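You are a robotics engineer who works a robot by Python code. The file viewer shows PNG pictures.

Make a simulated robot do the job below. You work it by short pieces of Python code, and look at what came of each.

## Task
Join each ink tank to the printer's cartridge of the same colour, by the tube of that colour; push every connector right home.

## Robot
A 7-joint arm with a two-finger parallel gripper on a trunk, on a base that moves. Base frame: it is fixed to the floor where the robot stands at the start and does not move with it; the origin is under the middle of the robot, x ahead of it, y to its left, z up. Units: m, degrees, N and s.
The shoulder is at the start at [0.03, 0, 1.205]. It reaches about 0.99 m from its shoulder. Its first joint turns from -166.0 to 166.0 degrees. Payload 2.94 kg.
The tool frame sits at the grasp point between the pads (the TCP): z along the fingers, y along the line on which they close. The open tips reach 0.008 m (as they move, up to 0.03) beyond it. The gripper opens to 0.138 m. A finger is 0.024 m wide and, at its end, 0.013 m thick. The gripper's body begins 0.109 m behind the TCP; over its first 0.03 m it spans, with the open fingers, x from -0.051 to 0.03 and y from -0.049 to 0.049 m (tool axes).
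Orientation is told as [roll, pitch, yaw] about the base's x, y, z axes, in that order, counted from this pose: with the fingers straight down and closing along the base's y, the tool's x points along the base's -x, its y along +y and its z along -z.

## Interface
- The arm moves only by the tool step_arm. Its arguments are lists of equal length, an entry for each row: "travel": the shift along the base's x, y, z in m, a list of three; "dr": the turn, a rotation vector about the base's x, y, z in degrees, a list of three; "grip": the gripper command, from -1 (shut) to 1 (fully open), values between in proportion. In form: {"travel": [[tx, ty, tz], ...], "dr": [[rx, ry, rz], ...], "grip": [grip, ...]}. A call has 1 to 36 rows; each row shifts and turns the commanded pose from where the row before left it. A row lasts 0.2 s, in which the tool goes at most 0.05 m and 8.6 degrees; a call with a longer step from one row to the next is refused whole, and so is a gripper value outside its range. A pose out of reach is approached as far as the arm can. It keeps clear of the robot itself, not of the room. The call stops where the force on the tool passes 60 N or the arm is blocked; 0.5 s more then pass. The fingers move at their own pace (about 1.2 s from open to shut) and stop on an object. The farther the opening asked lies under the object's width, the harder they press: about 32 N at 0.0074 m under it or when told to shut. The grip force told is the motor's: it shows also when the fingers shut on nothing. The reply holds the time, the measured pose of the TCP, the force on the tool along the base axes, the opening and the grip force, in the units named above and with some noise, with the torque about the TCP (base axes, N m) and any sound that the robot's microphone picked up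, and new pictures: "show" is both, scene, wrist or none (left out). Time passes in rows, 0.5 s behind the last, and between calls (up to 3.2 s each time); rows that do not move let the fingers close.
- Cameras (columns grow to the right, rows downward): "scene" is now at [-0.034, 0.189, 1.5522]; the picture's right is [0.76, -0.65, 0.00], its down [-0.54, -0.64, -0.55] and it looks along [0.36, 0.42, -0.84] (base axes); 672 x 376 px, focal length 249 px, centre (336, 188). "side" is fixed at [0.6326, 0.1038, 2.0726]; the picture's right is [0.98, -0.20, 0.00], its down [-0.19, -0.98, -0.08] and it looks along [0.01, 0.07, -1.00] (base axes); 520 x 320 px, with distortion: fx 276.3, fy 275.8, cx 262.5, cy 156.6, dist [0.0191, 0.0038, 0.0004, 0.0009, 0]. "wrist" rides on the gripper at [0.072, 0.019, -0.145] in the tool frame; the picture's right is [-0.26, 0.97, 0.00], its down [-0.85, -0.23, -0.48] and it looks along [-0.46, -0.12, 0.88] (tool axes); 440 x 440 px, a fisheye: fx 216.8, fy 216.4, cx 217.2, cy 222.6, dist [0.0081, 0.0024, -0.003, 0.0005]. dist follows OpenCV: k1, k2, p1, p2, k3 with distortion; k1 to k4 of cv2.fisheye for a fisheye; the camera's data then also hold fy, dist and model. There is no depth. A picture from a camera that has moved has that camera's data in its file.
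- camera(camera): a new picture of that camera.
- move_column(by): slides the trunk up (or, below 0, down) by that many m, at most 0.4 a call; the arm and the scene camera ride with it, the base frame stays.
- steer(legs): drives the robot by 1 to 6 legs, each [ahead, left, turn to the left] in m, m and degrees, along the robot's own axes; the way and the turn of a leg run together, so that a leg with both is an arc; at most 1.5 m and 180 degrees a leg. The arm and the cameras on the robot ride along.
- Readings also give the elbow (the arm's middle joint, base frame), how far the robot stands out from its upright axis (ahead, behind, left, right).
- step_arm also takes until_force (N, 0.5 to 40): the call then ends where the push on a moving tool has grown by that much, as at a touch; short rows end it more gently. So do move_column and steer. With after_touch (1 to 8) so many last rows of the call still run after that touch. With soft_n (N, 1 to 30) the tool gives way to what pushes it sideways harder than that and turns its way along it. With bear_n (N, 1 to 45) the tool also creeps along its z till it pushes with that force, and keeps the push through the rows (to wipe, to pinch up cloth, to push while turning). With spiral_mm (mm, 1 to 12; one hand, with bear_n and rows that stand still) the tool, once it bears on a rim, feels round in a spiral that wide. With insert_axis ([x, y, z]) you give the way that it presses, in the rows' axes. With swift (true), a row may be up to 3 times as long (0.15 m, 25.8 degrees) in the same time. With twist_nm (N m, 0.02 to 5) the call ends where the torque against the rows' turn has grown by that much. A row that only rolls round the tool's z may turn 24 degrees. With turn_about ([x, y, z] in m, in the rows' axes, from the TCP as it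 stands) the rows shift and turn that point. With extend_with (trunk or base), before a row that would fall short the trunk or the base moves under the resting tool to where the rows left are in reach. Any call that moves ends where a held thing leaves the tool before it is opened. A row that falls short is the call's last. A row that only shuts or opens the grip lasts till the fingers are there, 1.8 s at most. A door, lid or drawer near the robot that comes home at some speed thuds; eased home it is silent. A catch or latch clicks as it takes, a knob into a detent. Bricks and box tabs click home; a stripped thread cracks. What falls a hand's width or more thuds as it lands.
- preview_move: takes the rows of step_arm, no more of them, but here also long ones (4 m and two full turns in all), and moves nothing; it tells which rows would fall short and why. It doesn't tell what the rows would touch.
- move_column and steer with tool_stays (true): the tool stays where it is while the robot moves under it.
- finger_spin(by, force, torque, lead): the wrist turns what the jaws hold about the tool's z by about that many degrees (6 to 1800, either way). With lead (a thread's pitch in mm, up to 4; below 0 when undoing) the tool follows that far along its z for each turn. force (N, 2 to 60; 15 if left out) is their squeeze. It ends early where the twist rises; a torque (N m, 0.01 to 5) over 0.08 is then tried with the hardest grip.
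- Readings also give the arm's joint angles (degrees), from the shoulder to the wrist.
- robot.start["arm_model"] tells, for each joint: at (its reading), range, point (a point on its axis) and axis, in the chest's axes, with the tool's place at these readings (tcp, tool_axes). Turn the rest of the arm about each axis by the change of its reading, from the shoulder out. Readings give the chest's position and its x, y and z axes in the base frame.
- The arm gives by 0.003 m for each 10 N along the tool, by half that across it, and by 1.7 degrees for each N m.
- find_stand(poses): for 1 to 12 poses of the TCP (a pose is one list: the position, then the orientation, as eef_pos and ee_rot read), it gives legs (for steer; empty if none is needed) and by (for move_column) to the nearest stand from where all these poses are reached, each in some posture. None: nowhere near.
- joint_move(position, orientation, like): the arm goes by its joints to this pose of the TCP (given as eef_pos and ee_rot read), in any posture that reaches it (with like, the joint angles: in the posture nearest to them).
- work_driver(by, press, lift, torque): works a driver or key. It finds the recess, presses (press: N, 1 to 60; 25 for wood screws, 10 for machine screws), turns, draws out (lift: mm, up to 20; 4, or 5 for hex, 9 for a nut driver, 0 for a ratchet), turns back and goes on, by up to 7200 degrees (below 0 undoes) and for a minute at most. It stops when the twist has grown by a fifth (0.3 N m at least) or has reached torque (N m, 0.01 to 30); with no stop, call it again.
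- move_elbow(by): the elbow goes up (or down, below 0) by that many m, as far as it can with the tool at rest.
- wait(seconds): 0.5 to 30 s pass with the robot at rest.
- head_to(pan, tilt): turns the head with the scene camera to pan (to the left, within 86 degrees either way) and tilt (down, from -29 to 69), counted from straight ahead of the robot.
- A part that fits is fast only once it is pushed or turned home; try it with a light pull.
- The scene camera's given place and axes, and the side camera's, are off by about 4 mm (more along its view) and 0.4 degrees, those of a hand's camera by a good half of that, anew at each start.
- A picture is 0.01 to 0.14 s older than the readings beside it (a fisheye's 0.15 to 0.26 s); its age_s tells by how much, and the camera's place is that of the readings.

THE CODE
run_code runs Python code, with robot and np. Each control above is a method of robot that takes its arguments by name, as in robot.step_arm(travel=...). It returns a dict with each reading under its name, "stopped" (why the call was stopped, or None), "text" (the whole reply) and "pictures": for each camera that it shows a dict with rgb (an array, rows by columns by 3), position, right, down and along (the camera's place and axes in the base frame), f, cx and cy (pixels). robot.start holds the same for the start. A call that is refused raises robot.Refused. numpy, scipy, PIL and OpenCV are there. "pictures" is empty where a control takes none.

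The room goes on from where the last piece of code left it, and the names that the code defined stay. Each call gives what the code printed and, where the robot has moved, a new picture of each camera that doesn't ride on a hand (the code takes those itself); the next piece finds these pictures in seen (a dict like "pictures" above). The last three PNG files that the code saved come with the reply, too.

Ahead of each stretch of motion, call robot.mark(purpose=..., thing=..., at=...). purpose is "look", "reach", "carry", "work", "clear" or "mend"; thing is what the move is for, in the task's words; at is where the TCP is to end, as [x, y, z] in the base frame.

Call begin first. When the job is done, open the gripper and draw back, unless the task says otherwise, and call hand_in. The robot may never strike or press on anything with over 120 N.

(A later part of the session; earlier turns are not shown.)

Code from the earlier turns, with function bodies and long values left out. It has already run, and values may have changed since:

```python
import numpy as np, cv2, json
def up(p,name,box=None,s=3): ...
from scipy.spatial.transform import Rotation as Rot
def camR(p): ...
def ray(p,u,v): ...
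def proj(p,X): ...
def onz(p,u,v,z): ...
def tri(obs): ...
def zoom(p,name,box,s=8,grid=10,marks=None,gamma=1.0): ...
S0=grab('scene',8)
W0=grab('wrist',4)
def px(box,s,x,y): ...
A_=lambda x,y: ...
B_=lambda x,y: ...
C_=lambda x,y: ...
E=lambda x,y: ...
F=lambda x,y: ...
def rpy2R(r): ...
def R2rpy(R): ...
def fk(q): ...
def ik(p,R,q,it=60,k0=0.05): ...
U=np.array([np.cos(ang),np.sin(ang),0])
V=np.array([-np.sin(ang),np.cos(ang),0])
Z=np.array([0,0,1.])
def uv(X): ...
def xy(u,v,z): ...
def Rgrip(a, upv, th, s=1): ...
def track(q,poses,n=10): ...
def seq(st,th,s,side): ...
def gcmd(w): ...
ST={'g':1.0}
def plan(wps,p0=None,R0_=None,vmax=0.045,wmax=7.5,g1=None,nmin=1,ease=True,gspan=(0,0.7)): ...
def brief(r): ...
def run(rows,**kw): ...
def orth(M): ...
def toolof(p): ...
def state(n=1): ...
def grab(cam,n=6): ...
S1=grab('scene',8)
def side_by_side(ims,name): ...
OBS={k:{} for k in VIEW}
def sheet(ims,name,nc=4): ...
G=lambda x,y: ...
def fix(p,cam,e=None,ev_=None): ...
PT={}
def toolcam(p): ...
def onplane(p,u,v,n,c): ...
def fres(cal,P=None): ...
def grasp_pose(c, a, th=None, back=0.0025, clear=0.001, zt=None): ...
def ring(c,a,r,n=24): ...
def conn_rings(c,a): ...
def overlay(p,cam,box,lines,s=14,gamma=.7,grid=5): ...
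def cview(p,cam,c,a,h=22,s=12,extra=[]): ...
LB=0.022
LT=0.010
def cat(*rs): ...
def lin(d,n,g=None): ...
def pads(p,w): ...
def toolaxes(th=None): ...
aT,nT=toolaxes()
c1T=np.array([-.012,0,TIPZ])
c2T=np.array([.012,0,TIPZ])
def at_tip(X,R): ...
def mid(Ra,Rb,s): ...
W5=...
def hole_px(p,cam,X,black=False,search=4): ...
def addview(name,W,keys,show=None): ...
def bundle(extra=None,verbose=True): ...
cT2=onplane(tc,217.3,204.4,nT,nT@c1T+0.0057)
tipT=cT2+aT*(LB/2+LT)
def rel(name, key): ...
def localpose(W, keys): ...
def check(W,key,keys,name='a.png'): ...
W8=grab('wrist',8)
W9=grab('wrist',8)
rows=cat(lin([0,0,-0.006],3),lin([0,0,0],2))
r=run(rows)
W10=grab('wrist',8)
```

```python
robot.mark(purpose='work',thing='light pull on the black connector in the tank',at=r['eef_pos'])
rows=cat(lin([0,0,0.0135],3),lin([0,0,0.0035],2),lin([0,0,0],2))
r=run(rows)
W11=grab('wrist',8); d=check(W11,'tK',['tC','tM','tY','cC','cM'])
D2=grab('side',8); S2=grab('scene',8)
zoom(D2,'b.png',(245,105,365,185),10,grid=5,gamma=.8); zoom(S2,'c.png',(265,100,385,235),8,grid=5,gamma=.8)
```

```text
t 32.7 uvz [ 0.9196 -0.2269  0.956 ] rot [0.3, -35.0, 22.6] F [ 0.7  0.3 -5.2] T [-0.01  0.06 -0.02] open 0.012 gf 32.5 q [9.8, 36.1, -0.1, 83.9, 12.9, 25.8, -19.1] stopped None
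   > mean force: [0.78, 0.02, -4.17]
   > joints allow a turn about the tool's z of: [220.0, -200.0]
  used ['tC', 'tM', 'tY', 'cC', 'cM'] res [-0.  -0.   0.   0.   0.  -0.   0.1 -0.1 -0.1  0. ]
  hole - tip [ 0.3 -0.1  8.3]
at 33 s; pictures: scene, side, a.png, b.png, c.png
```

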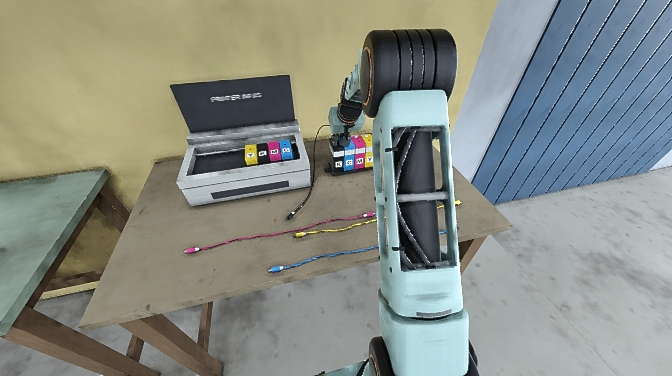

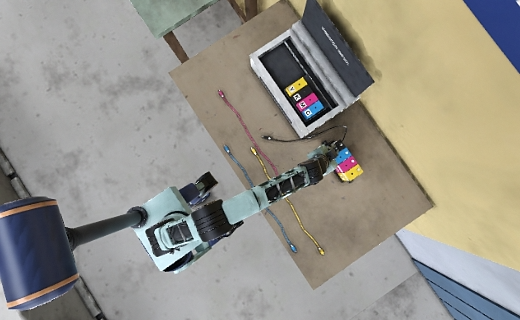

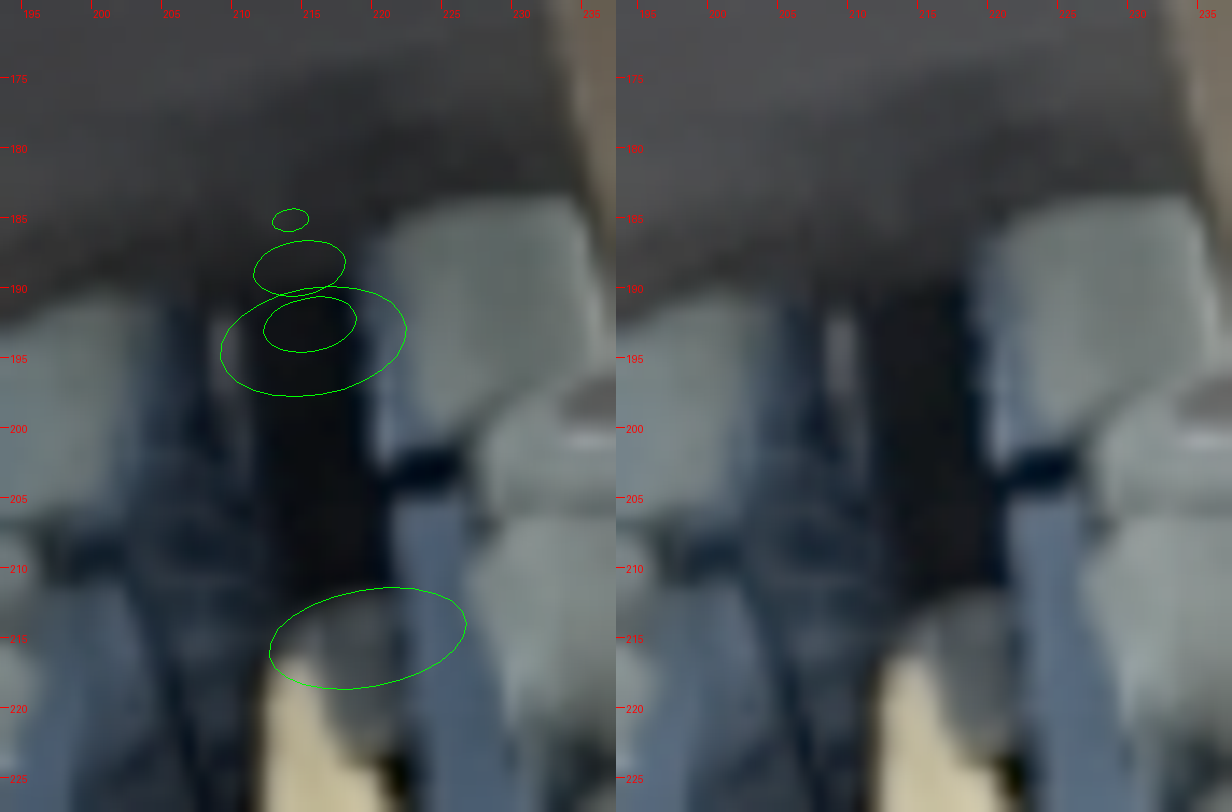

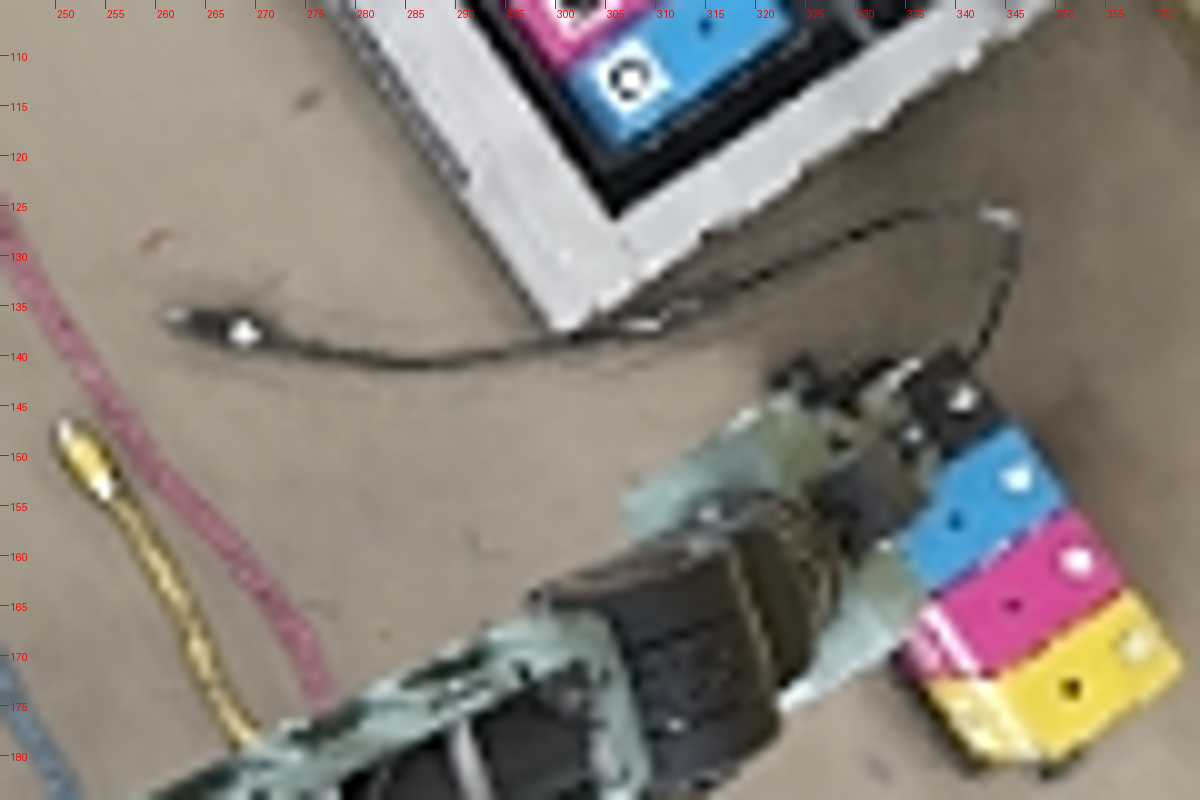

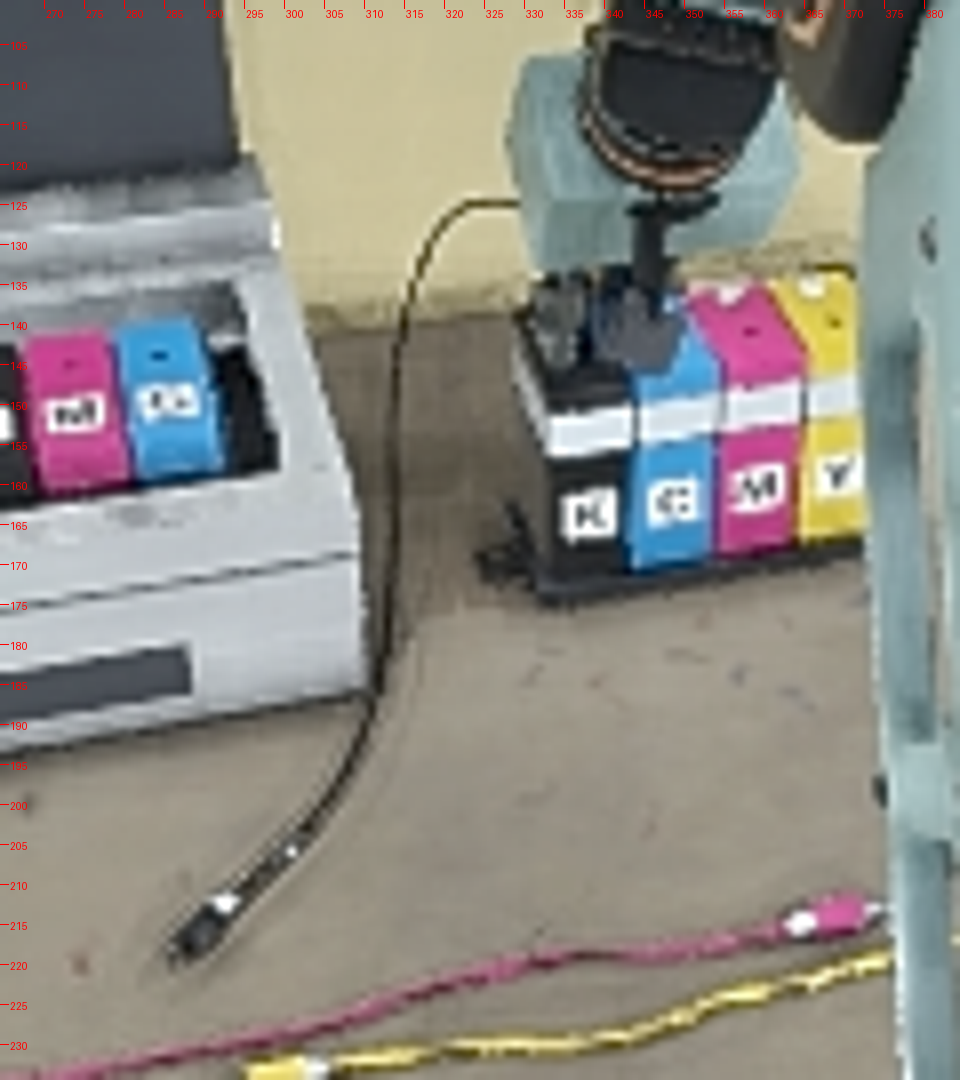

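```python
fS=fix(S2,'scene'); fD=fix(D2,'side')
Gd=lambda x,y:px((245,105),10,x,y); Gs=lambda x,y:px((265,100),8,x,y)
for n,a,b in (('tip',Gs(168,965),Gd(170,316)),('body',Gs(199,934),Gd(210,324)),('collar',Gs(226,902),Gd(245,331))):
    print(n,uv(onz(fS,*a,0.8058)).round(4),uv(onz(fD,*b,0.8058)).round(4))
f5=fix(W5,'wrist'); Gw=lambda x,y:(x/2.5-.5,y/2.5-.5); G1=lambda x,y:px((170,130),7,x,y)
for n,a,b in (('bottom FR',Gw(688,130),G1(986,393)),('seam FR',Gw(746,187),G1(977,273)),('cav FR',Gw(826,268),G1(909,201)),('top FR',Gw(776,272),G1(962,208))):
    X,e=tri([(f5,*a),(fix(S1,'scene'),*b)]); print(n,uv(X).round(4),np.round(e,4))
def boxlines(p,R,lo,hi):
    import itertools
    c=np.array(list(itertools.product(*zip(lo,hi)))); L=[]
    for i in range(8):
        for j in range(i):
            if (c[i]!=c[j]).sum()==1: L.append(p+np.linspace(c[i],c[j],5)@R.T)
    return L
HB=([-.051,-.049,-.195],[.03,.049,-.109])
overlay(S0,fix(S0,'scene'),(330,0,490,170),boxlines(W0['tp'],W0['tR'],*HB),s=6,gamma=1,grid=10).save('a.png')
overlay(S1,fix(S1,'scene'),(330,0,490,170),[],s=1)
Sx=seen['scene']
overlay(S2,fS,(300,50,400,170),boxlines(W11['tp'],W11['tR'],*HB),s=8,gamma=1,grid=10).save('b.png')
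```

```text
tip [ 7.268e-01 -5.000e-04  8.058e-01] [7.285e-01 4.000e-04 8.058e-01]
body [ 0.7402 -0.0145  0.8058] [ 0.7418 -0.013   0.8058]
collar [ 0.7549 -0.0274  0.8058] [ 0.7534 -0.0248  0.8058]
bottom FR [ 0.8727 -0.1073  0.8046] [0.0002 0.0002]
seam FR [ 0.8722 -0.1092  0.8843] [0.0011 0.0011]
cav FR [ 0.9013 -0.0819  0.9127] [0.0012 0.0012]
top FR [ 0.9013 -0.1064  0.907 ] [0.0018 0.0018]
at 33 s; pictures: a.png, b.png
```

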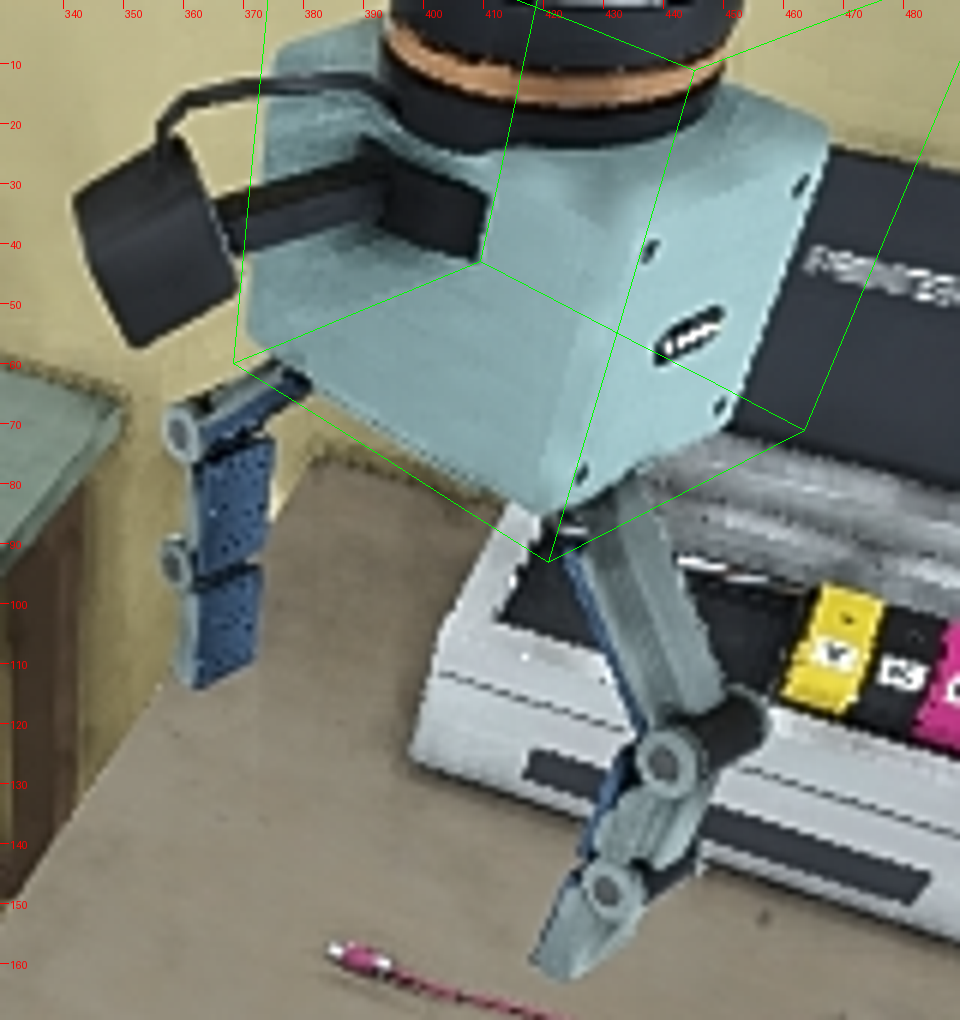

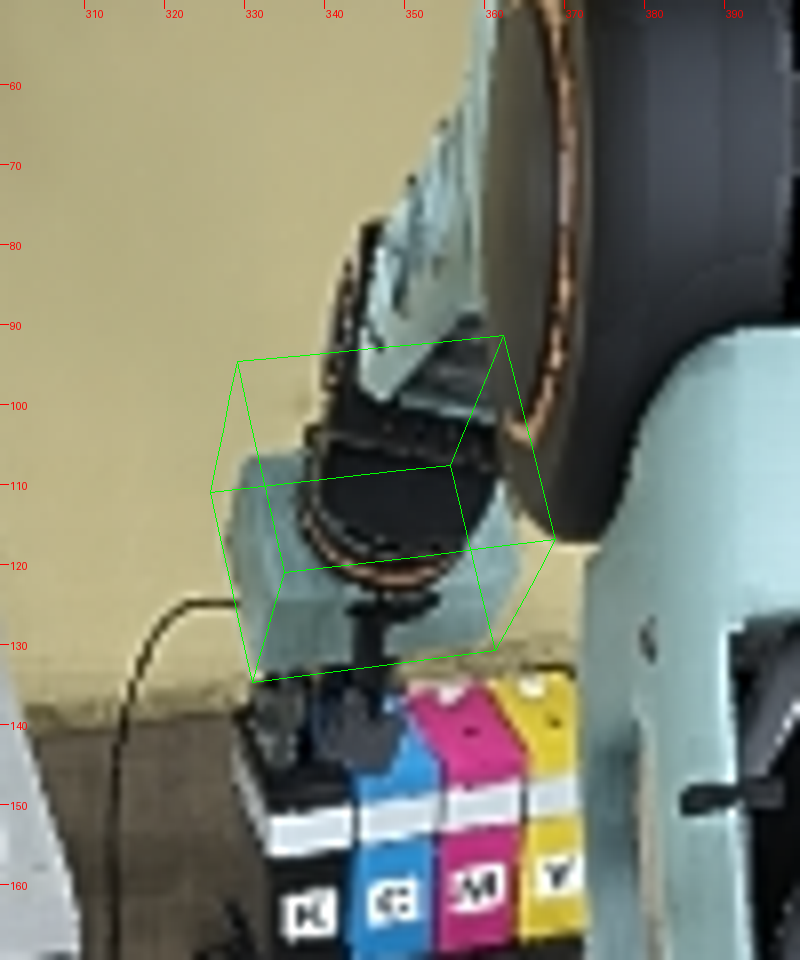

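```python
def handpts(p,R,w=0.03):
    g=[]
    for x in np.linspace(-.051,.03,7):
        for y in np.linspace(-.049,.049,7):
            for z in np.linspace(-.165,-.109,6): g.append([x,y,z])
    for z in np.linspace(-.31,-.165,12):
        rr=0.04 if z>-0.23 else 0.05
        for t in np.linspace(0,2*np.pi,16): g.append([rr*np.cos(t),rr*np.sin(t),z])
    for z in np.linspace(-.109,0.0,12):
        for x in(-.018,.018):
            for y in(-1,1): g.append([x,y*(w/2+.027),z])
    for x in (.055,.095):
        for y in (0,.04):
            for z in (-.175,-.135): g.append([x,y,z])
    return uv(p+np.array(g)@R.T)
def boxd(P,lo,hi):
    q=np.maximum(np.array(lo)-P,P-np.array(hi)); return np.linalg.norm(np.maximum(q,0),axis=1)+np.minimum(q.max(1),0)
def clearance(p,R):
    P=handpts(p,R)
    pr=np.maximum(boxd(P,[.872,-.109,.8],[1.15,.31,.914]),((P[:,2]-.884)-(P[:,0]-.872))/np.sqrt(2))
    return dict(printer=pr.min().round(3),cart=boxd(P,[.915,-.06,.85],[1.01,.1,.934]).min().round(3),tank=boxd(P,[.905,-.375,.8],[.985,-.2,.921]).min().round(3),tkconn=boxd(P,[.935,-.36,.92],[.95,-.22,.975]).min().round(3),lid=boxd(P,[1.10,-.11,.9],[1.2,.31,1.13]).min().round(3))
ZT=0.7997
cL=xy(0.7412,-0.0135,0.8058); aL=(-U+V)/np.sqrt(2)
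def ikw(p,R,r,q=None):
    C=np.array(r['chest axes']).T; c=np.array(r['chest position'])
    return ik(C.T@(p-c),C.T@R,r['joint angles'] if q is None else q,it=200)
for th in (25,30,35,40,45,55):
    gp,gR=grasp_pose(cL,aL,th=th,clear=0); q,e,sv=ikw(gp,gR,r,[0,60,0,80,40,80,60])
    Rj=Rgrip(-Z,-U,th); q2,e2,sv2=ikw(PT['cK']-0.045*Rj[:,2],Rj,r)
    print(th,clearance(gp,gR),q.round(0),round(e,4),round(sv,3),'|',q2.round(0),round(sv2,3))
```

```text
25 {'printer': np.float64(0.032), 'cart': np.float64(0.053), 'tank': np.float64(0.123), 'tkconn': np.float64(0.134), 'lid': np.float64(0.209)} [-4. 53. -4. 70. 22. 75. 38.] 0.0 0.097 | [-45.  44. -33. 101.  22. -20.   8.] 0.074
30 {'printer': np.float64(0.022), 'cart': np.float64(0.045), 'tank': np.float64(0.108), 'tkconn': np.float64(0.11), 'lid': np.float64(0.192)} [-2. 57. -2. 65. 23. 81. 38.] 0.0 0.091 | [-45.  43. -35.  98.  17. -11.  12.] 0.073
35 {'printer': np.float64(0.012), 'cart': np.float64(0.041), 'tank': np.float64(0.091), 'tkconn': np.float64(0.085), 'lid': np.float64(0.177)} [ 1. 61.  0. 59. 24. 87. 38.] 0.0 0.084 | [-43.  42. -34.  94.  14.  -2.  14.] 0.074
40 {'printer': np.float64(0.004), 'cart': np.float64(0.041), 'tank': np.float64(0.069), 'tkconn': np.float64(0.06), 'lid': np.float64(0.165)} [ 3. 65.  2. 53. 25. 92. 38.] 0.0 0.075 | [-39.  41. -30.  89.   7.   6.  18.] 0.08
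45 {'printer': np.float64(-0.006), 'cart': np.float64(0.041), 'tank': np.float64(0.047), 'tkconn': np.float64(0.034), 'lid': np.float64(0.156)} [ 4. 70.  3. 46. 26. 98. 39.] 0.0 0.065 | [-35.  41. -26.  84.   5.  15.  18.] 0.088
55 {'printer': np.float64(-0.017), 'cart': np.float64(0.041), 'tank': np.float64(0.006), 'tkconn': np.float64(-0.007), 'lid': np.float64(0.142)} [  6.  83.   7.  26.  30. 113.  44.] 0.0001 0.03 | [-26.  43. -17.  70.   2.  34.  17.] 0.095
at 33 s; pictures: none, as the robot has not moved
```

```python
ZT=0.8003; ZC=0.8062
def azim(deg): d=np.radians(deg); return np.cos(d)*V-np.sin(d)*U   # 0: to the left, 90: toward the robot
TH=35; aL=azim(43)
gp,gR=grasp_pose(cL,aL,back=0.001,clear=0); print(clearance(gp,gR))
appr=(-gR[:,2]+2*Z); appr/=np.linalg.norm(appr)
p0,Rn=state()
def release_rows(p0,Rn,wps,w=0.028,**kw):
    a=cat(lin([0,0,-0.003],1),lin([0,0,0],1,g=gcmd(w))); g=ST['g']; ST['g']=gcmd(w)
    b=plan(wps,p0=p0,R0_=Rn,**kw); ST['g']=g
    return a,b
wps=[(p0-0.04*U+0.03*Z,Rn),(xy(0.805,-0.13,0.985),mid(Rn,gR,0.55)),(gp+0.04*appr,gR)]
a,b=release_rows(p0,Rn,wps,vmax=0.035,wmax=7)
def pathcheck(rows,p,R):
    m={}
    for t,d in zip(rows['travel'],rows['dr']):
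        p=p+t; R=Rot.from_rotvec(d,degrees=True).as_matrix()@R
        for k,v in clearance(p,R).items(): m[k]=min(m.get(k,9),float(v))
    return m
print(len(b['grip']),pathcheck(b,p0,Rn),robot.preview_move(**cat(a,b))['text'])
```

```text
{'printer': np.float64(0.014), 'cart': np.float64(0.047), 'tank': np.float64(0.093), 'tkconn': np.float64(0.087), 'lid': np.float64(0.183)}
16 {'printer': 0.038, 'cart': 0.05, 'tank': 0.034, 'tkconn': 0.007, 'lid': 0.179} every row is in reach
at 33 s; pictures: scene, side
```

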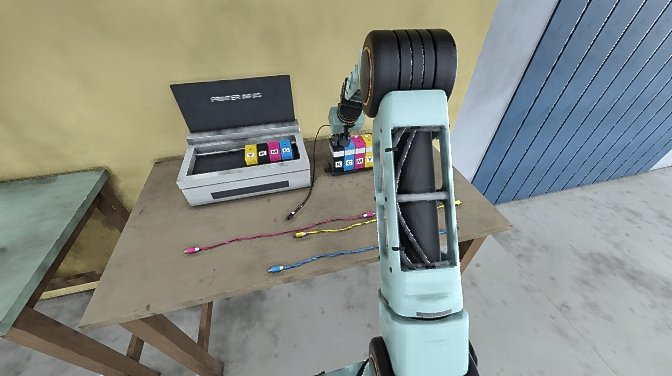

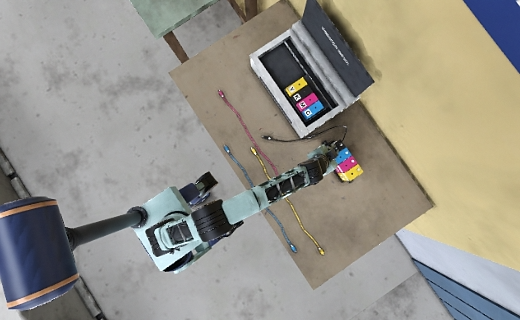

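```python
def release(w=0.028,down=0.003,back=None):
    p0,Rn=state(); h=Rn[:,2].copy(); h[2]=0; h/=np.linalg.norm(h)
    d=-0.045*h+0.03*Z if back is None else back
    robot.mark(purpose='clear',thing='seated connector',at=(p0+d).round(4).tolist())
    rows=cat(lin([0,0,-down],1),lin([0,0,0],1,g=gcmd(w)),lin(d*0.2,1,g=gcmd(w)),lin(d*0.8,2,g=gcmd(w)))
    return run(rows)
r=release()
Wa=grab('wrist',6); up(Wa,'b.png',(130,110,300,260),6)
robot.mark(purpose='reach',thing='black tube, cartridge-end connector',at=gp.round(4).tolist())
p0,Rn=state()
r=run(plan([(xy(0.805,-0.13,0.985),mid(Rn,gR,0.5)),(gp+0.04*appr,gR)],vmax=0.035,wmax=7))
W=grab('wrist',8); f=fix(W,'wrist'); up(W,'c.png',None,2)
cview(W,f,cL,aL,h=26,s=16).save('a.png')
```

```text
t 34.4 uvz [ 0.8748 -0.2286  0.9858] rot [0.2, -35.4, 22.6] F [0.4 0.1 0.1] T [0.01 0.02 0.02] open 0.0277 gf 0.1 q [11.5, 27.5, 0.9, 93.4, 13.4, 24.8, -20.7] stopped None
   > joints allow a turn about the tool's z of: [230.0, -210.0]
t 37.6 uvz [ 0.7579 -0.0314  0.87  ] rot [-0.6, 35.3, -24.7] F [ 0.1 -0.3 -0.7] T [ 0.02 -0.01  0.  ] open 0.0277 gf 0.1 q [-0.6, 58.6, -3.7, 57.4, 27.2, 91.0, 39.6] stopped None
   > joints allow a turn about the tool's z of: [140.0, -240.0]
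at 38 s; pictures: scene, side, b.png, c.png, a.png
```

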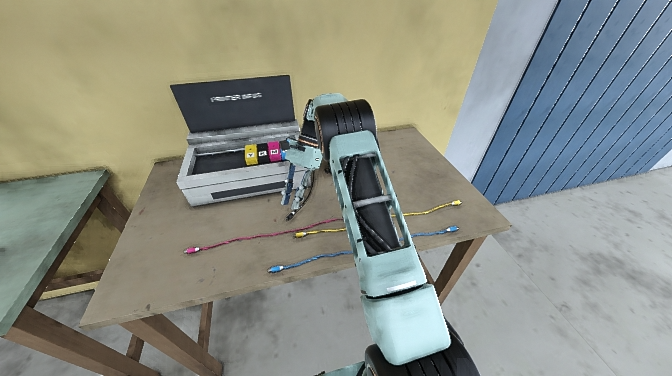

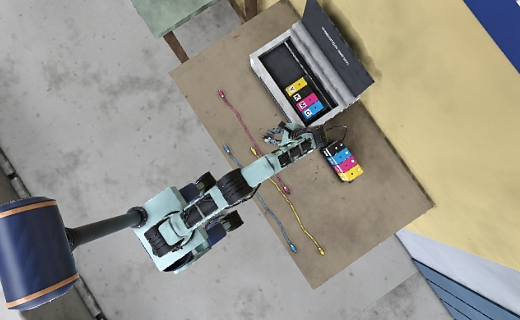

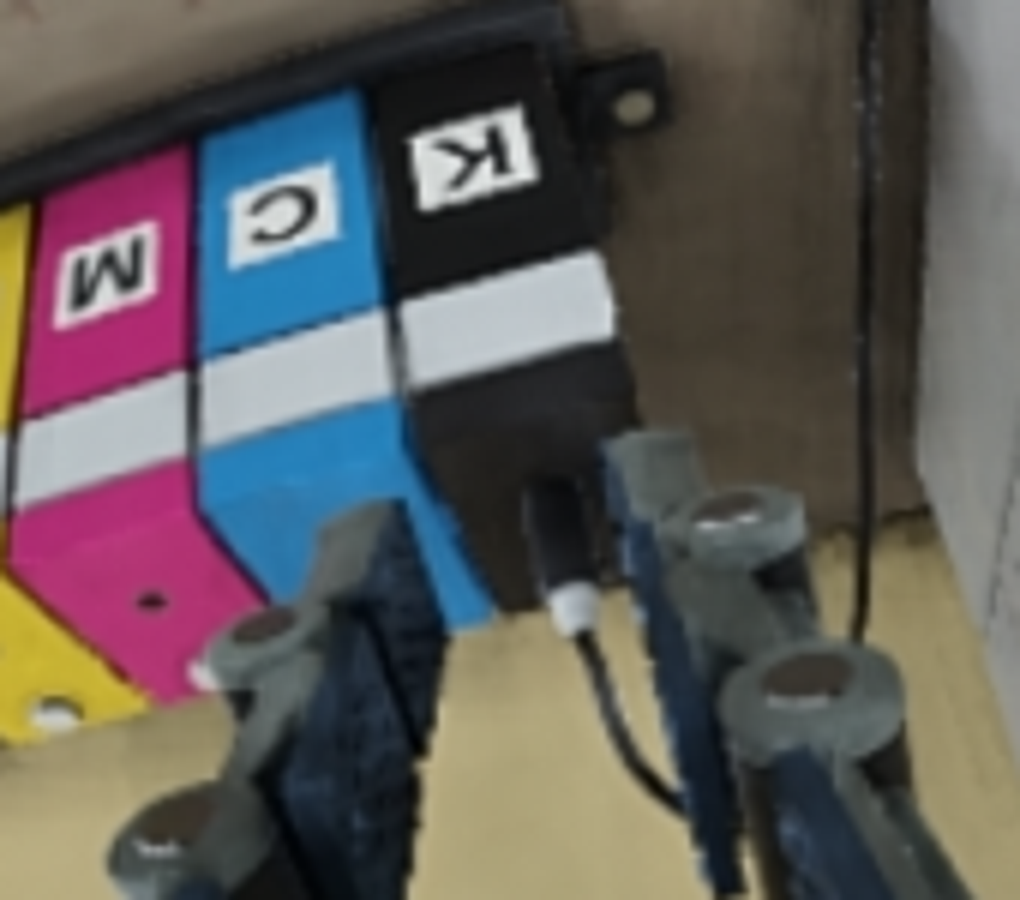

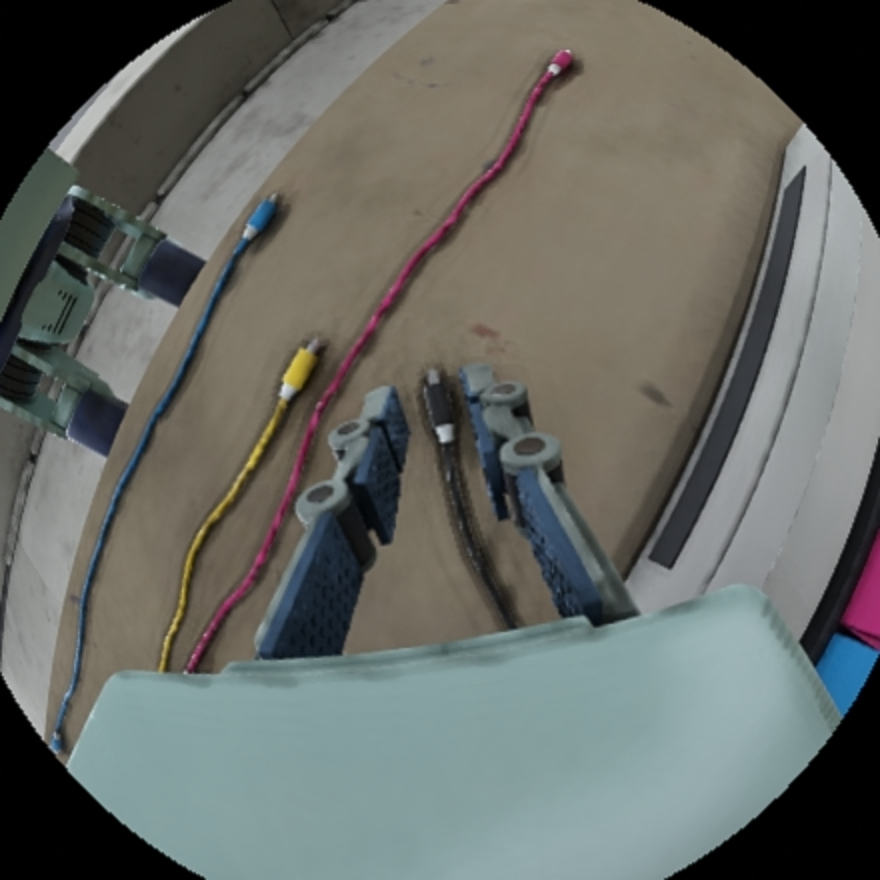

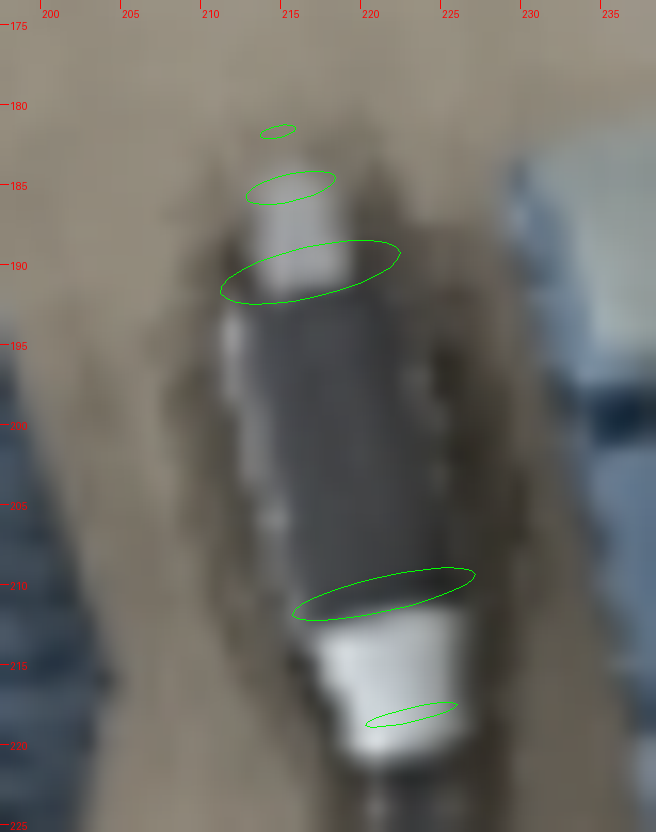

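```python
def fitconn(W,tip_px,collar_px,zc=None):
    # tip_px: middle of the tip's end; collar_px: middle of the collar's end (on the axis)
    f=fix(W,'wrist'); zc=ZC if zc is None else zc
    A=onz(f,*tip_px,zc); B=onz(f,*collar_px,zc); a=(A-B)/np.linalg.norm(A-B)
    c=(A-a*(LB/2+LT)+B+a*(LB/2+0.008))/2
    print('length',np.linalg.norm(A-B).round(4),'azim',np.degrees(np.arctan2(-a@U,a@V)).round(1),'centre',uv(c).round(4))
    return c,a
cL,aL=fitconn(W,(215.4,184.0),(222.7,220.4))
cview(W,f,cL,aL,h=26,s=16).save('a.png')
gp,gR=grasp_pose(cL,aL,back=0.001,clear=0); print(clearance(gp,gR))
```

```text
length 0.0394 azim 41.5 centre [ 0.7425 -0.0156  0.8062]
{'printer': np.float64(0.014), 'cart': np.float64(0.051), 'tank': np.float64(0.092), 'tkconn': np.float64(0.085), 'lid': np.float64(0.186)}
at 38 s; pictures: a.png
```

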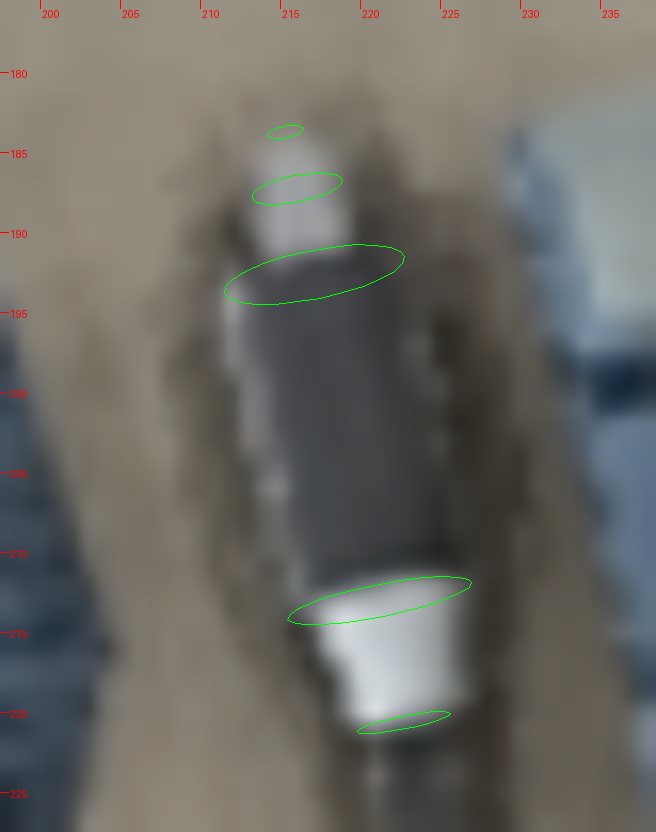

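```python
def descend(gp,gR):
    rows=cat(plan([(gp+0.002*Z,gR)],vmax=0.005,ease=False),lin(-0.008*Z,6))
    r=run(rows,until_force=2.0)
    W=grab('wrist',8); print('tcp',uv(W['tp']).round(4),'aim',uv(gp).round(4))
    return r,W
def inhand(W,c_px,h=0.0058,name='a.png',y=None):
    global aT,nT,cT2,tipT
    aT,nT=toolaxes(); tc=toolcam(W); cT2=onplane(tc,*c_px,nT,nT@c1T+h)
    if y is not None: cT2[1]=y
    tipT=cT2+aT*(LB/2+LT); print('centre',cT2.round(4),'face beyond c2 (mm)',round(1e3*((cT2-c2T)@aT+LB/2),1))
    overlay(W,tc,(194,175,240,235),conn_rings(cT2,aT)).save(name)
r,W=descend(gp,gR)
inhand(W,proj(fix(W,'wrist'),cL))
```

```text
t 40.5 uvz [ 0.7514 -0.0282  0.8301] rot [0.2, 35.2, -25.7] F [-0.4 -0.   1.2] T [ 0.02 -0.03 -0.02] open 0.0277 gf 0.1 q [-0.4, 59.5, -3.3, 62.3, 28.1, 84.8, 37.9] stopped stopped in row 12: the force on the tool changed by as much as was asked; the commanded pose now lies on the row's line, as far along as the tool got
   > joints allow a turn about the tool's z of: [150.0, -250.0]
   > stopped in row 12: the force on the tool changed by as much as was asked; the commanded pose now lies on the row's line, as far along as the tool got
tcp [ 0.7524 -0.0277  0.8326] aim [ 0.7538 -0.0284  0.8318]
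centre [-0.0022  0.0006  0.0298] face beyond c2 (mm) -0.7
at 40 s; pictures: scene, side, a.png
```

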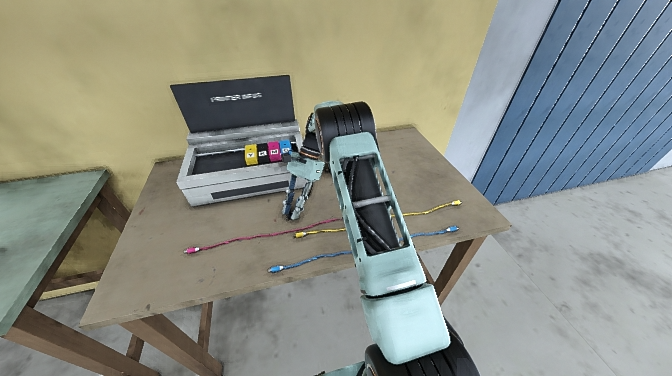

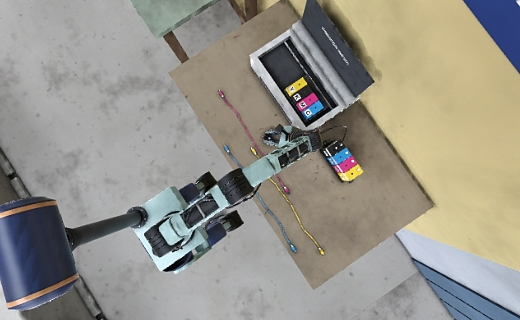

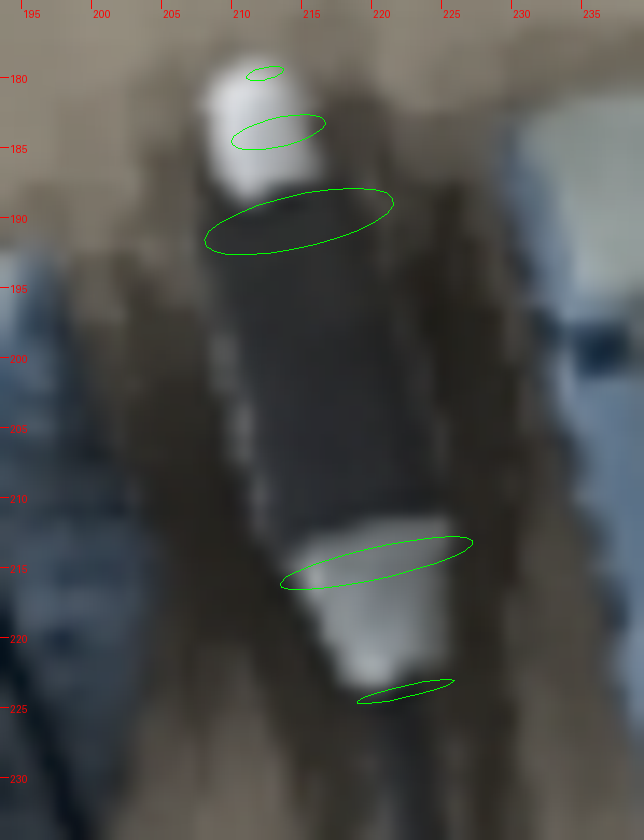

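```python
def shut(shift):
    rows=cat(lin(shift,1),lin([0,0,0],1,g=-1.0)) if np.linalg.norm(shift)>0 else lin([0,0,0],1,g=-1.0)
    r=run(rows); W=grab('wrist',8); return r,W
r,W=shut(-0.0013*aL)
inhand(W,(216.0,199.7))
```

```text
t 41.3 uvz [ 0.7529 -0.0289  0.8313] rot [0.3, 35.2, -25.7] F [-0.5 -0.4  0.7] T [-0.01  0.01 -0.02] open 0.0122 gf 31.5 q [-0.3, 59.6, -3.3, 62.0, 28.1, 84.9, 37.8] stopped None
   > joints allow a turn about the tool's z of: [150.0, -250.0]
centre [-0.     -0.0003  0.0313] face beyond c2 (mm) 1.9
at 41 s; pictures: scene, side, a.png
```

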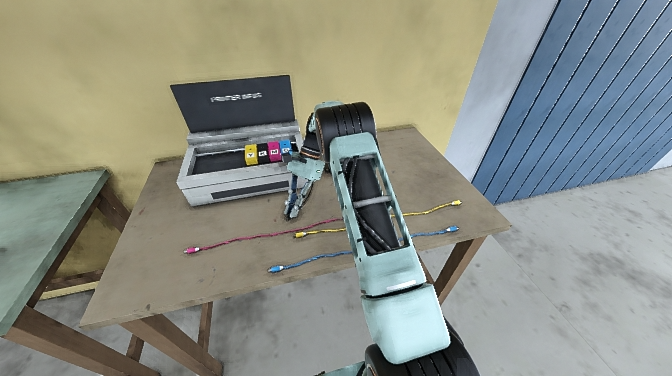

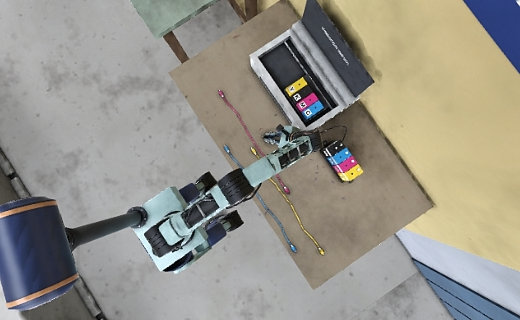

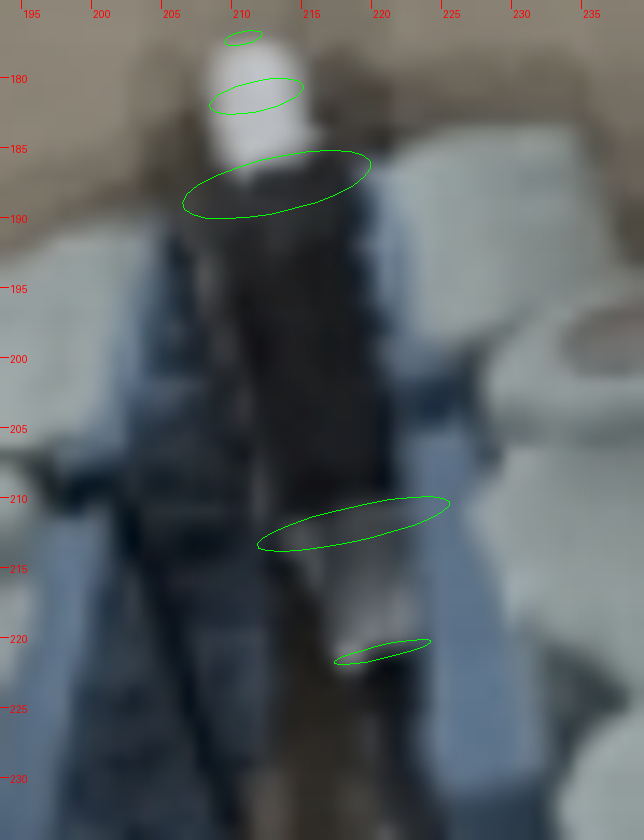

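```python
inhand(W,(216.3,199.9),y=0.0001)
Ri=Rgrip(-Z,azim(70),TH)
p0,Rn=state(); t0=p0+Rn@tipT
wps=[at_tip(t0+0.06*Z+0.004*U,mid(Rn,Ri,0.1)),at_tip(xy(0.83,0.025,0.985),mid(Rn,Ri,0.7)),at_tip(PT['cK']+0.03*Z+0.01*azim(70),Ri)]
rows=plan(wps,vmax=0.03,wmax=7); print(len(rows['grip']),pathcheck(rows,p0,Rn),clearance(*at_tip(PT['cK']-0.009*Z,Ri)))
pv=robot.preview_move(**rows)['text']; print(pv)
if 'every row' in pv:
    robot.mark(purpose='carry',thing='black tube connector to the black cartridge',at=at_tip(PT['cK']+0.004*Z,Ri)[0].round(4).tolist())
    r=run(rows)
    W12=grab('wrist',8); up(W12,'b.png',None,2.5)
    addview('W12',W12,['cC','cM','cK','cY','tC','tM','tY'],'c.png')
    overlay(W12,toolcam(W12),(194,155,240,235),conn_rings(cT2,aT),s=12).save('a.png')
```

```text
centre [-0.0002  0.0001  0.0312] face beyond c2 (mm) 1.7
17 {'printer': 0.023, 'cart': 0.053, 'tank': 0.097, 'tkconn': 0.093, 'lid': 0.137} {'printer': np.float64(0.035), 'cart': np.float64(0.015), 'tank': np.float64(0.215), 'tkconn': np.float64(0.227), 'lid': np.float64(0.128)}
every row is in reach
t 45.2 uvz [0.937  0.0538 1.0035] rot [-0.1, -55.3, 2.5] F [ 0.7 -0.4 -0.3] T [0.01 0.01 0.01] open 0.0122 gf 32.0 q [-49.1, 46.2, -36.1, 78.9, -36.0, 27.1, 79.6] stopped None
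   > joints allow a turn about the tool's z of: [160.0, -270.0]
cC [147.4 182. ] 0.99 [-0.5  1.5]
cM [173.  168.9] 0.98 [-0.9  1.9]
cK [204.2 153.9] 0.88 [-1.4  2.3]
cY [241.1 137.7] 0.99 [-2.   2.6]
tC [ 55.8 221.2] 0.98 [0.3 1.2]
tM [ 50. 226.] 0.98 [0.8 0.4]
tY [ 42.8 233. ] 0.98 [-1.2  2.7]
at 45 s; pictures: scene, side, b.png, c.png, a.png
```

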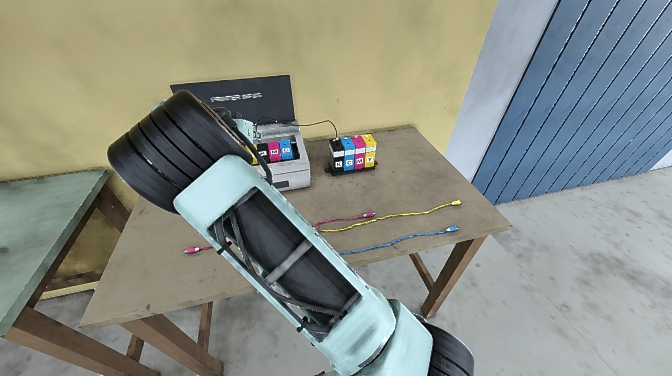

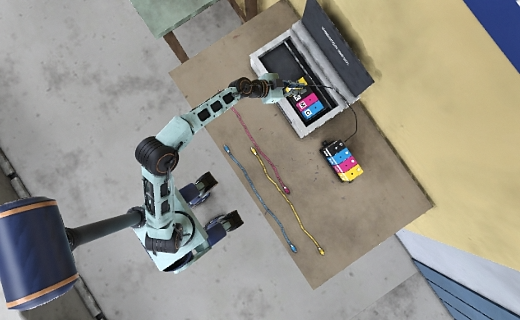

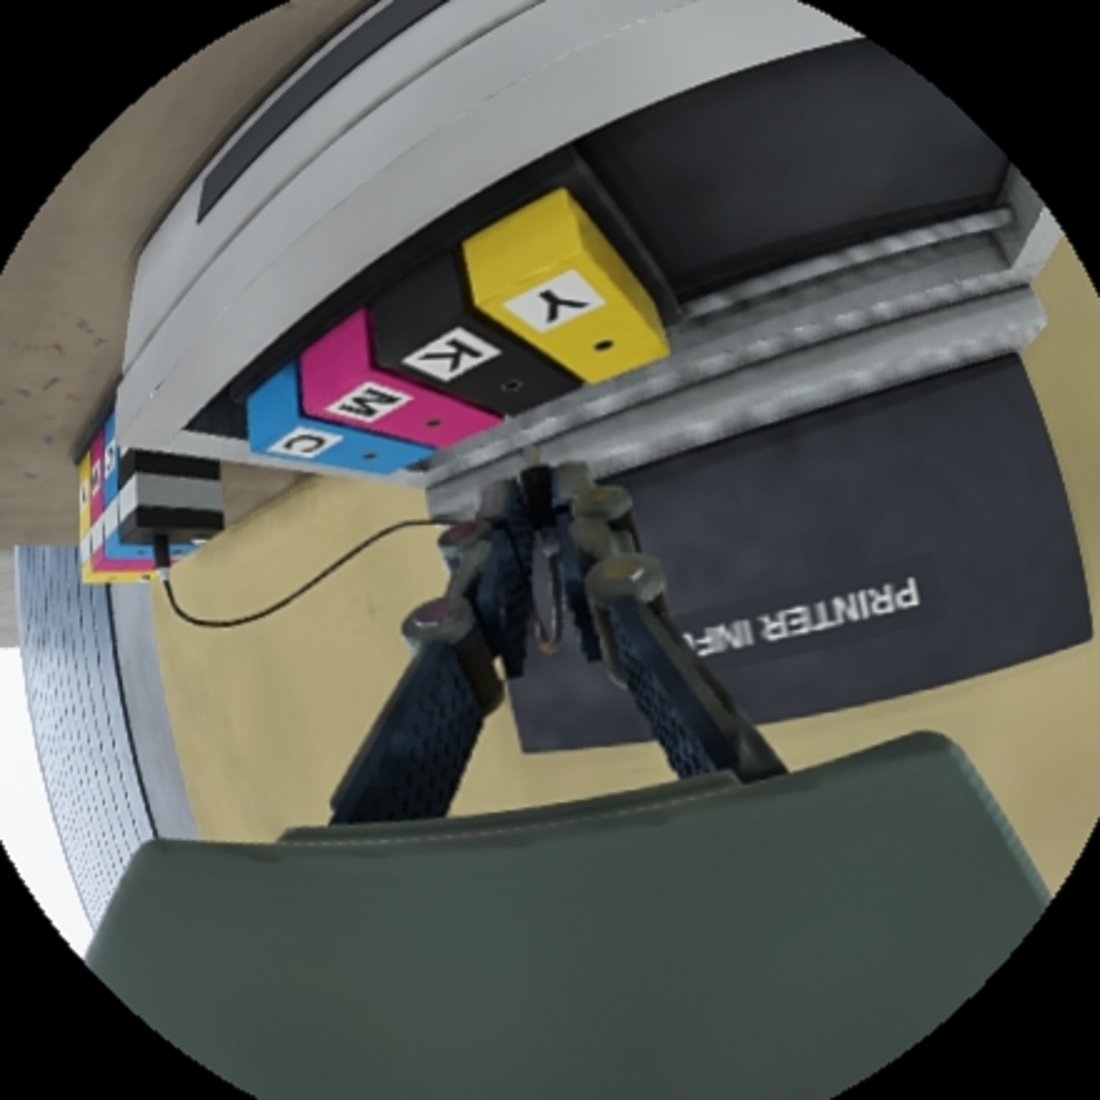

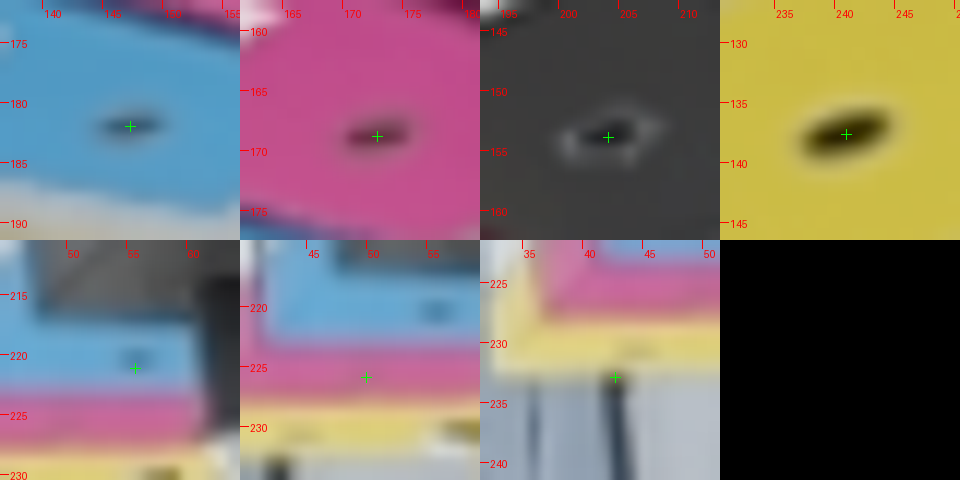

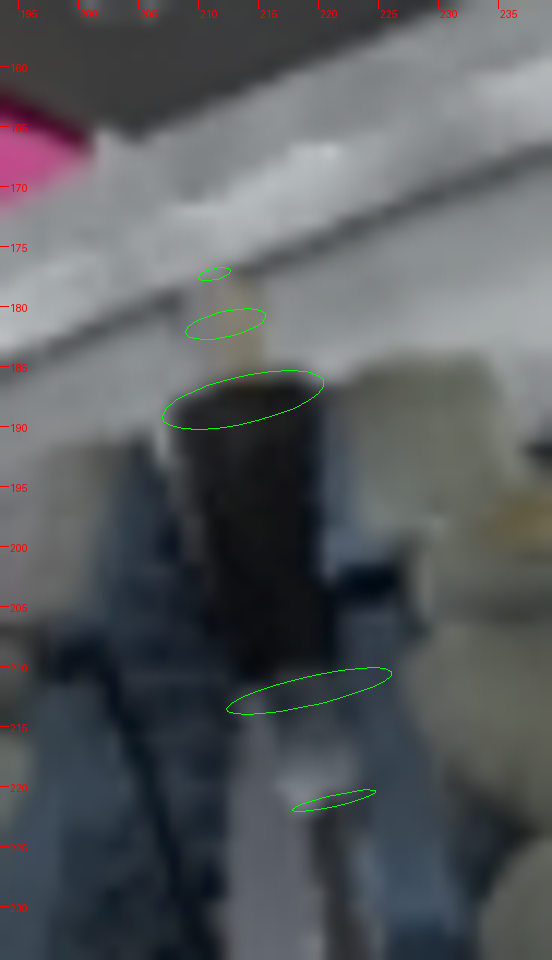

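```python
for k in ('tC','tM','tY'): OBS['W12'].pop(k,None)
bundle(fres)
X,d=rel('W12','cK'); print(uv(d))
p0,Rn=W12['tp'],W12['tR']
r=run(plan([at_tip(X+0.006*Z,Ri)],vmax=0.012))
W13=grab('wrist',8); addview('W13',W13,['cC','cM','cK','cY']); bundle(fres,verbose=False)
d=check(W13,'cK',['cC','cM','cK','cY'])
```

```text
W0 [1.7 1.1 0.6] [-0.03  0.27  0.38] ML(-0.1,-0.4) CL(-0.3,0.2) YL(0.1,-0.1) KL(-0.4,0.0) MR(0.2,-0.1) s1(0.2,-0.0) s2(0.2,0.1) tblFL(0.4,0.9)
W1 [-0.4 -0.1 -0.2] [ 0.   -0.05 -0.08] KR(-0.1,-0.2) YR(-0.0,-0.0) CR(-0.0,-0.1) tY(-0.0,0.0) tblFR(0.0,0.1) tblBR(0.0,0.1)
W2 [ 0.2 -0.3  0.1] [0.01 0.01 0.01] KR(0.0,-0.0) YR(-0.0,0.1) CR(0.0,-0.1) tblFR(0.0,0.1) tblBR(-0.0,-0.1)
W5 [-0.4 -0.5 -0.1] [ 0.03 -0.06  0.01] tK(-0.0,0.0) tC(0.0,-0.1) tM(0.0,-0.0) tY(-0.0,0.0) cC(-0.0,0.0) cM(0.0,0.0) cY(-0.0,-0.0)
W6 [ 0.3  0.7 -0.1] [-0.03  0.04  0.01] tC(-0.0,0.0) tM(0.0,-0.0) tY(0.0,-0.0) cC(0.0,0.0) cM(0.0,-0.0) cY(-0.0,0.0)
W12 [ 0.2 -0.6 -0.6] [ 0.03  0.02 -0.02] cC(0.0,0.0) cM(-0.0,0.0) cK(-0.0,-0.0) cY(0.0,-0.0)
wrist [1.2 0.9 5.1] [-0.04 -0.01  0.06]
cY [0.9717 0.0796 0.9352]
cK [0.972  0.0398 0.9351]
cM [0.9721 0.     0.9349]
cC [ 0.9723 -0.0398  0.9348]
tK [ 0.943  -0.2271  0.9212]
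tC [ 0.9431 -0.2693  0.9212]
tM [ 0.9431 -0.3114  0.9212]
tY [ 0.9432 -0.3535  0.9211]
KR [ 0.7436 -0.5644  0.8061]
s1 [0.8406 0.0491 0.8   ]
[ 0.00792673 -0.00582301 -0.02869097]
t 46.6 uvz [0.9452 0.0479 0.9807] rot [-0.3, -55.2, 3.1] F [-0.3 -0.2  0.4] T [-0.01  0.04  0.02] open 0.0122 gf 31.9 q [-48.0, 48.6, -36.5, 78.9, -35.9, 24.3, 80.5] stopped None
   > joints allow a turn about the tool's z of: [160.0, -270.0]
cC [147.7 196.7] 0.94 [-1.1 -0.3]
cM [175.4 184. ] 0.97 [-1.  -0.4]
cK [209.5 169.2] 0.73 [-1.1 -0.6]
cY [250.  153.2] 0.98 [-1.3 -0.5]
  used ['cC', 'cM', 'cY'] res [ 0.  0. -0. -0.  0.  0.]
  hole - tip [ 0.2 -0.2 -8. ]
at 47 s; pictures: scene, side, a.png
```

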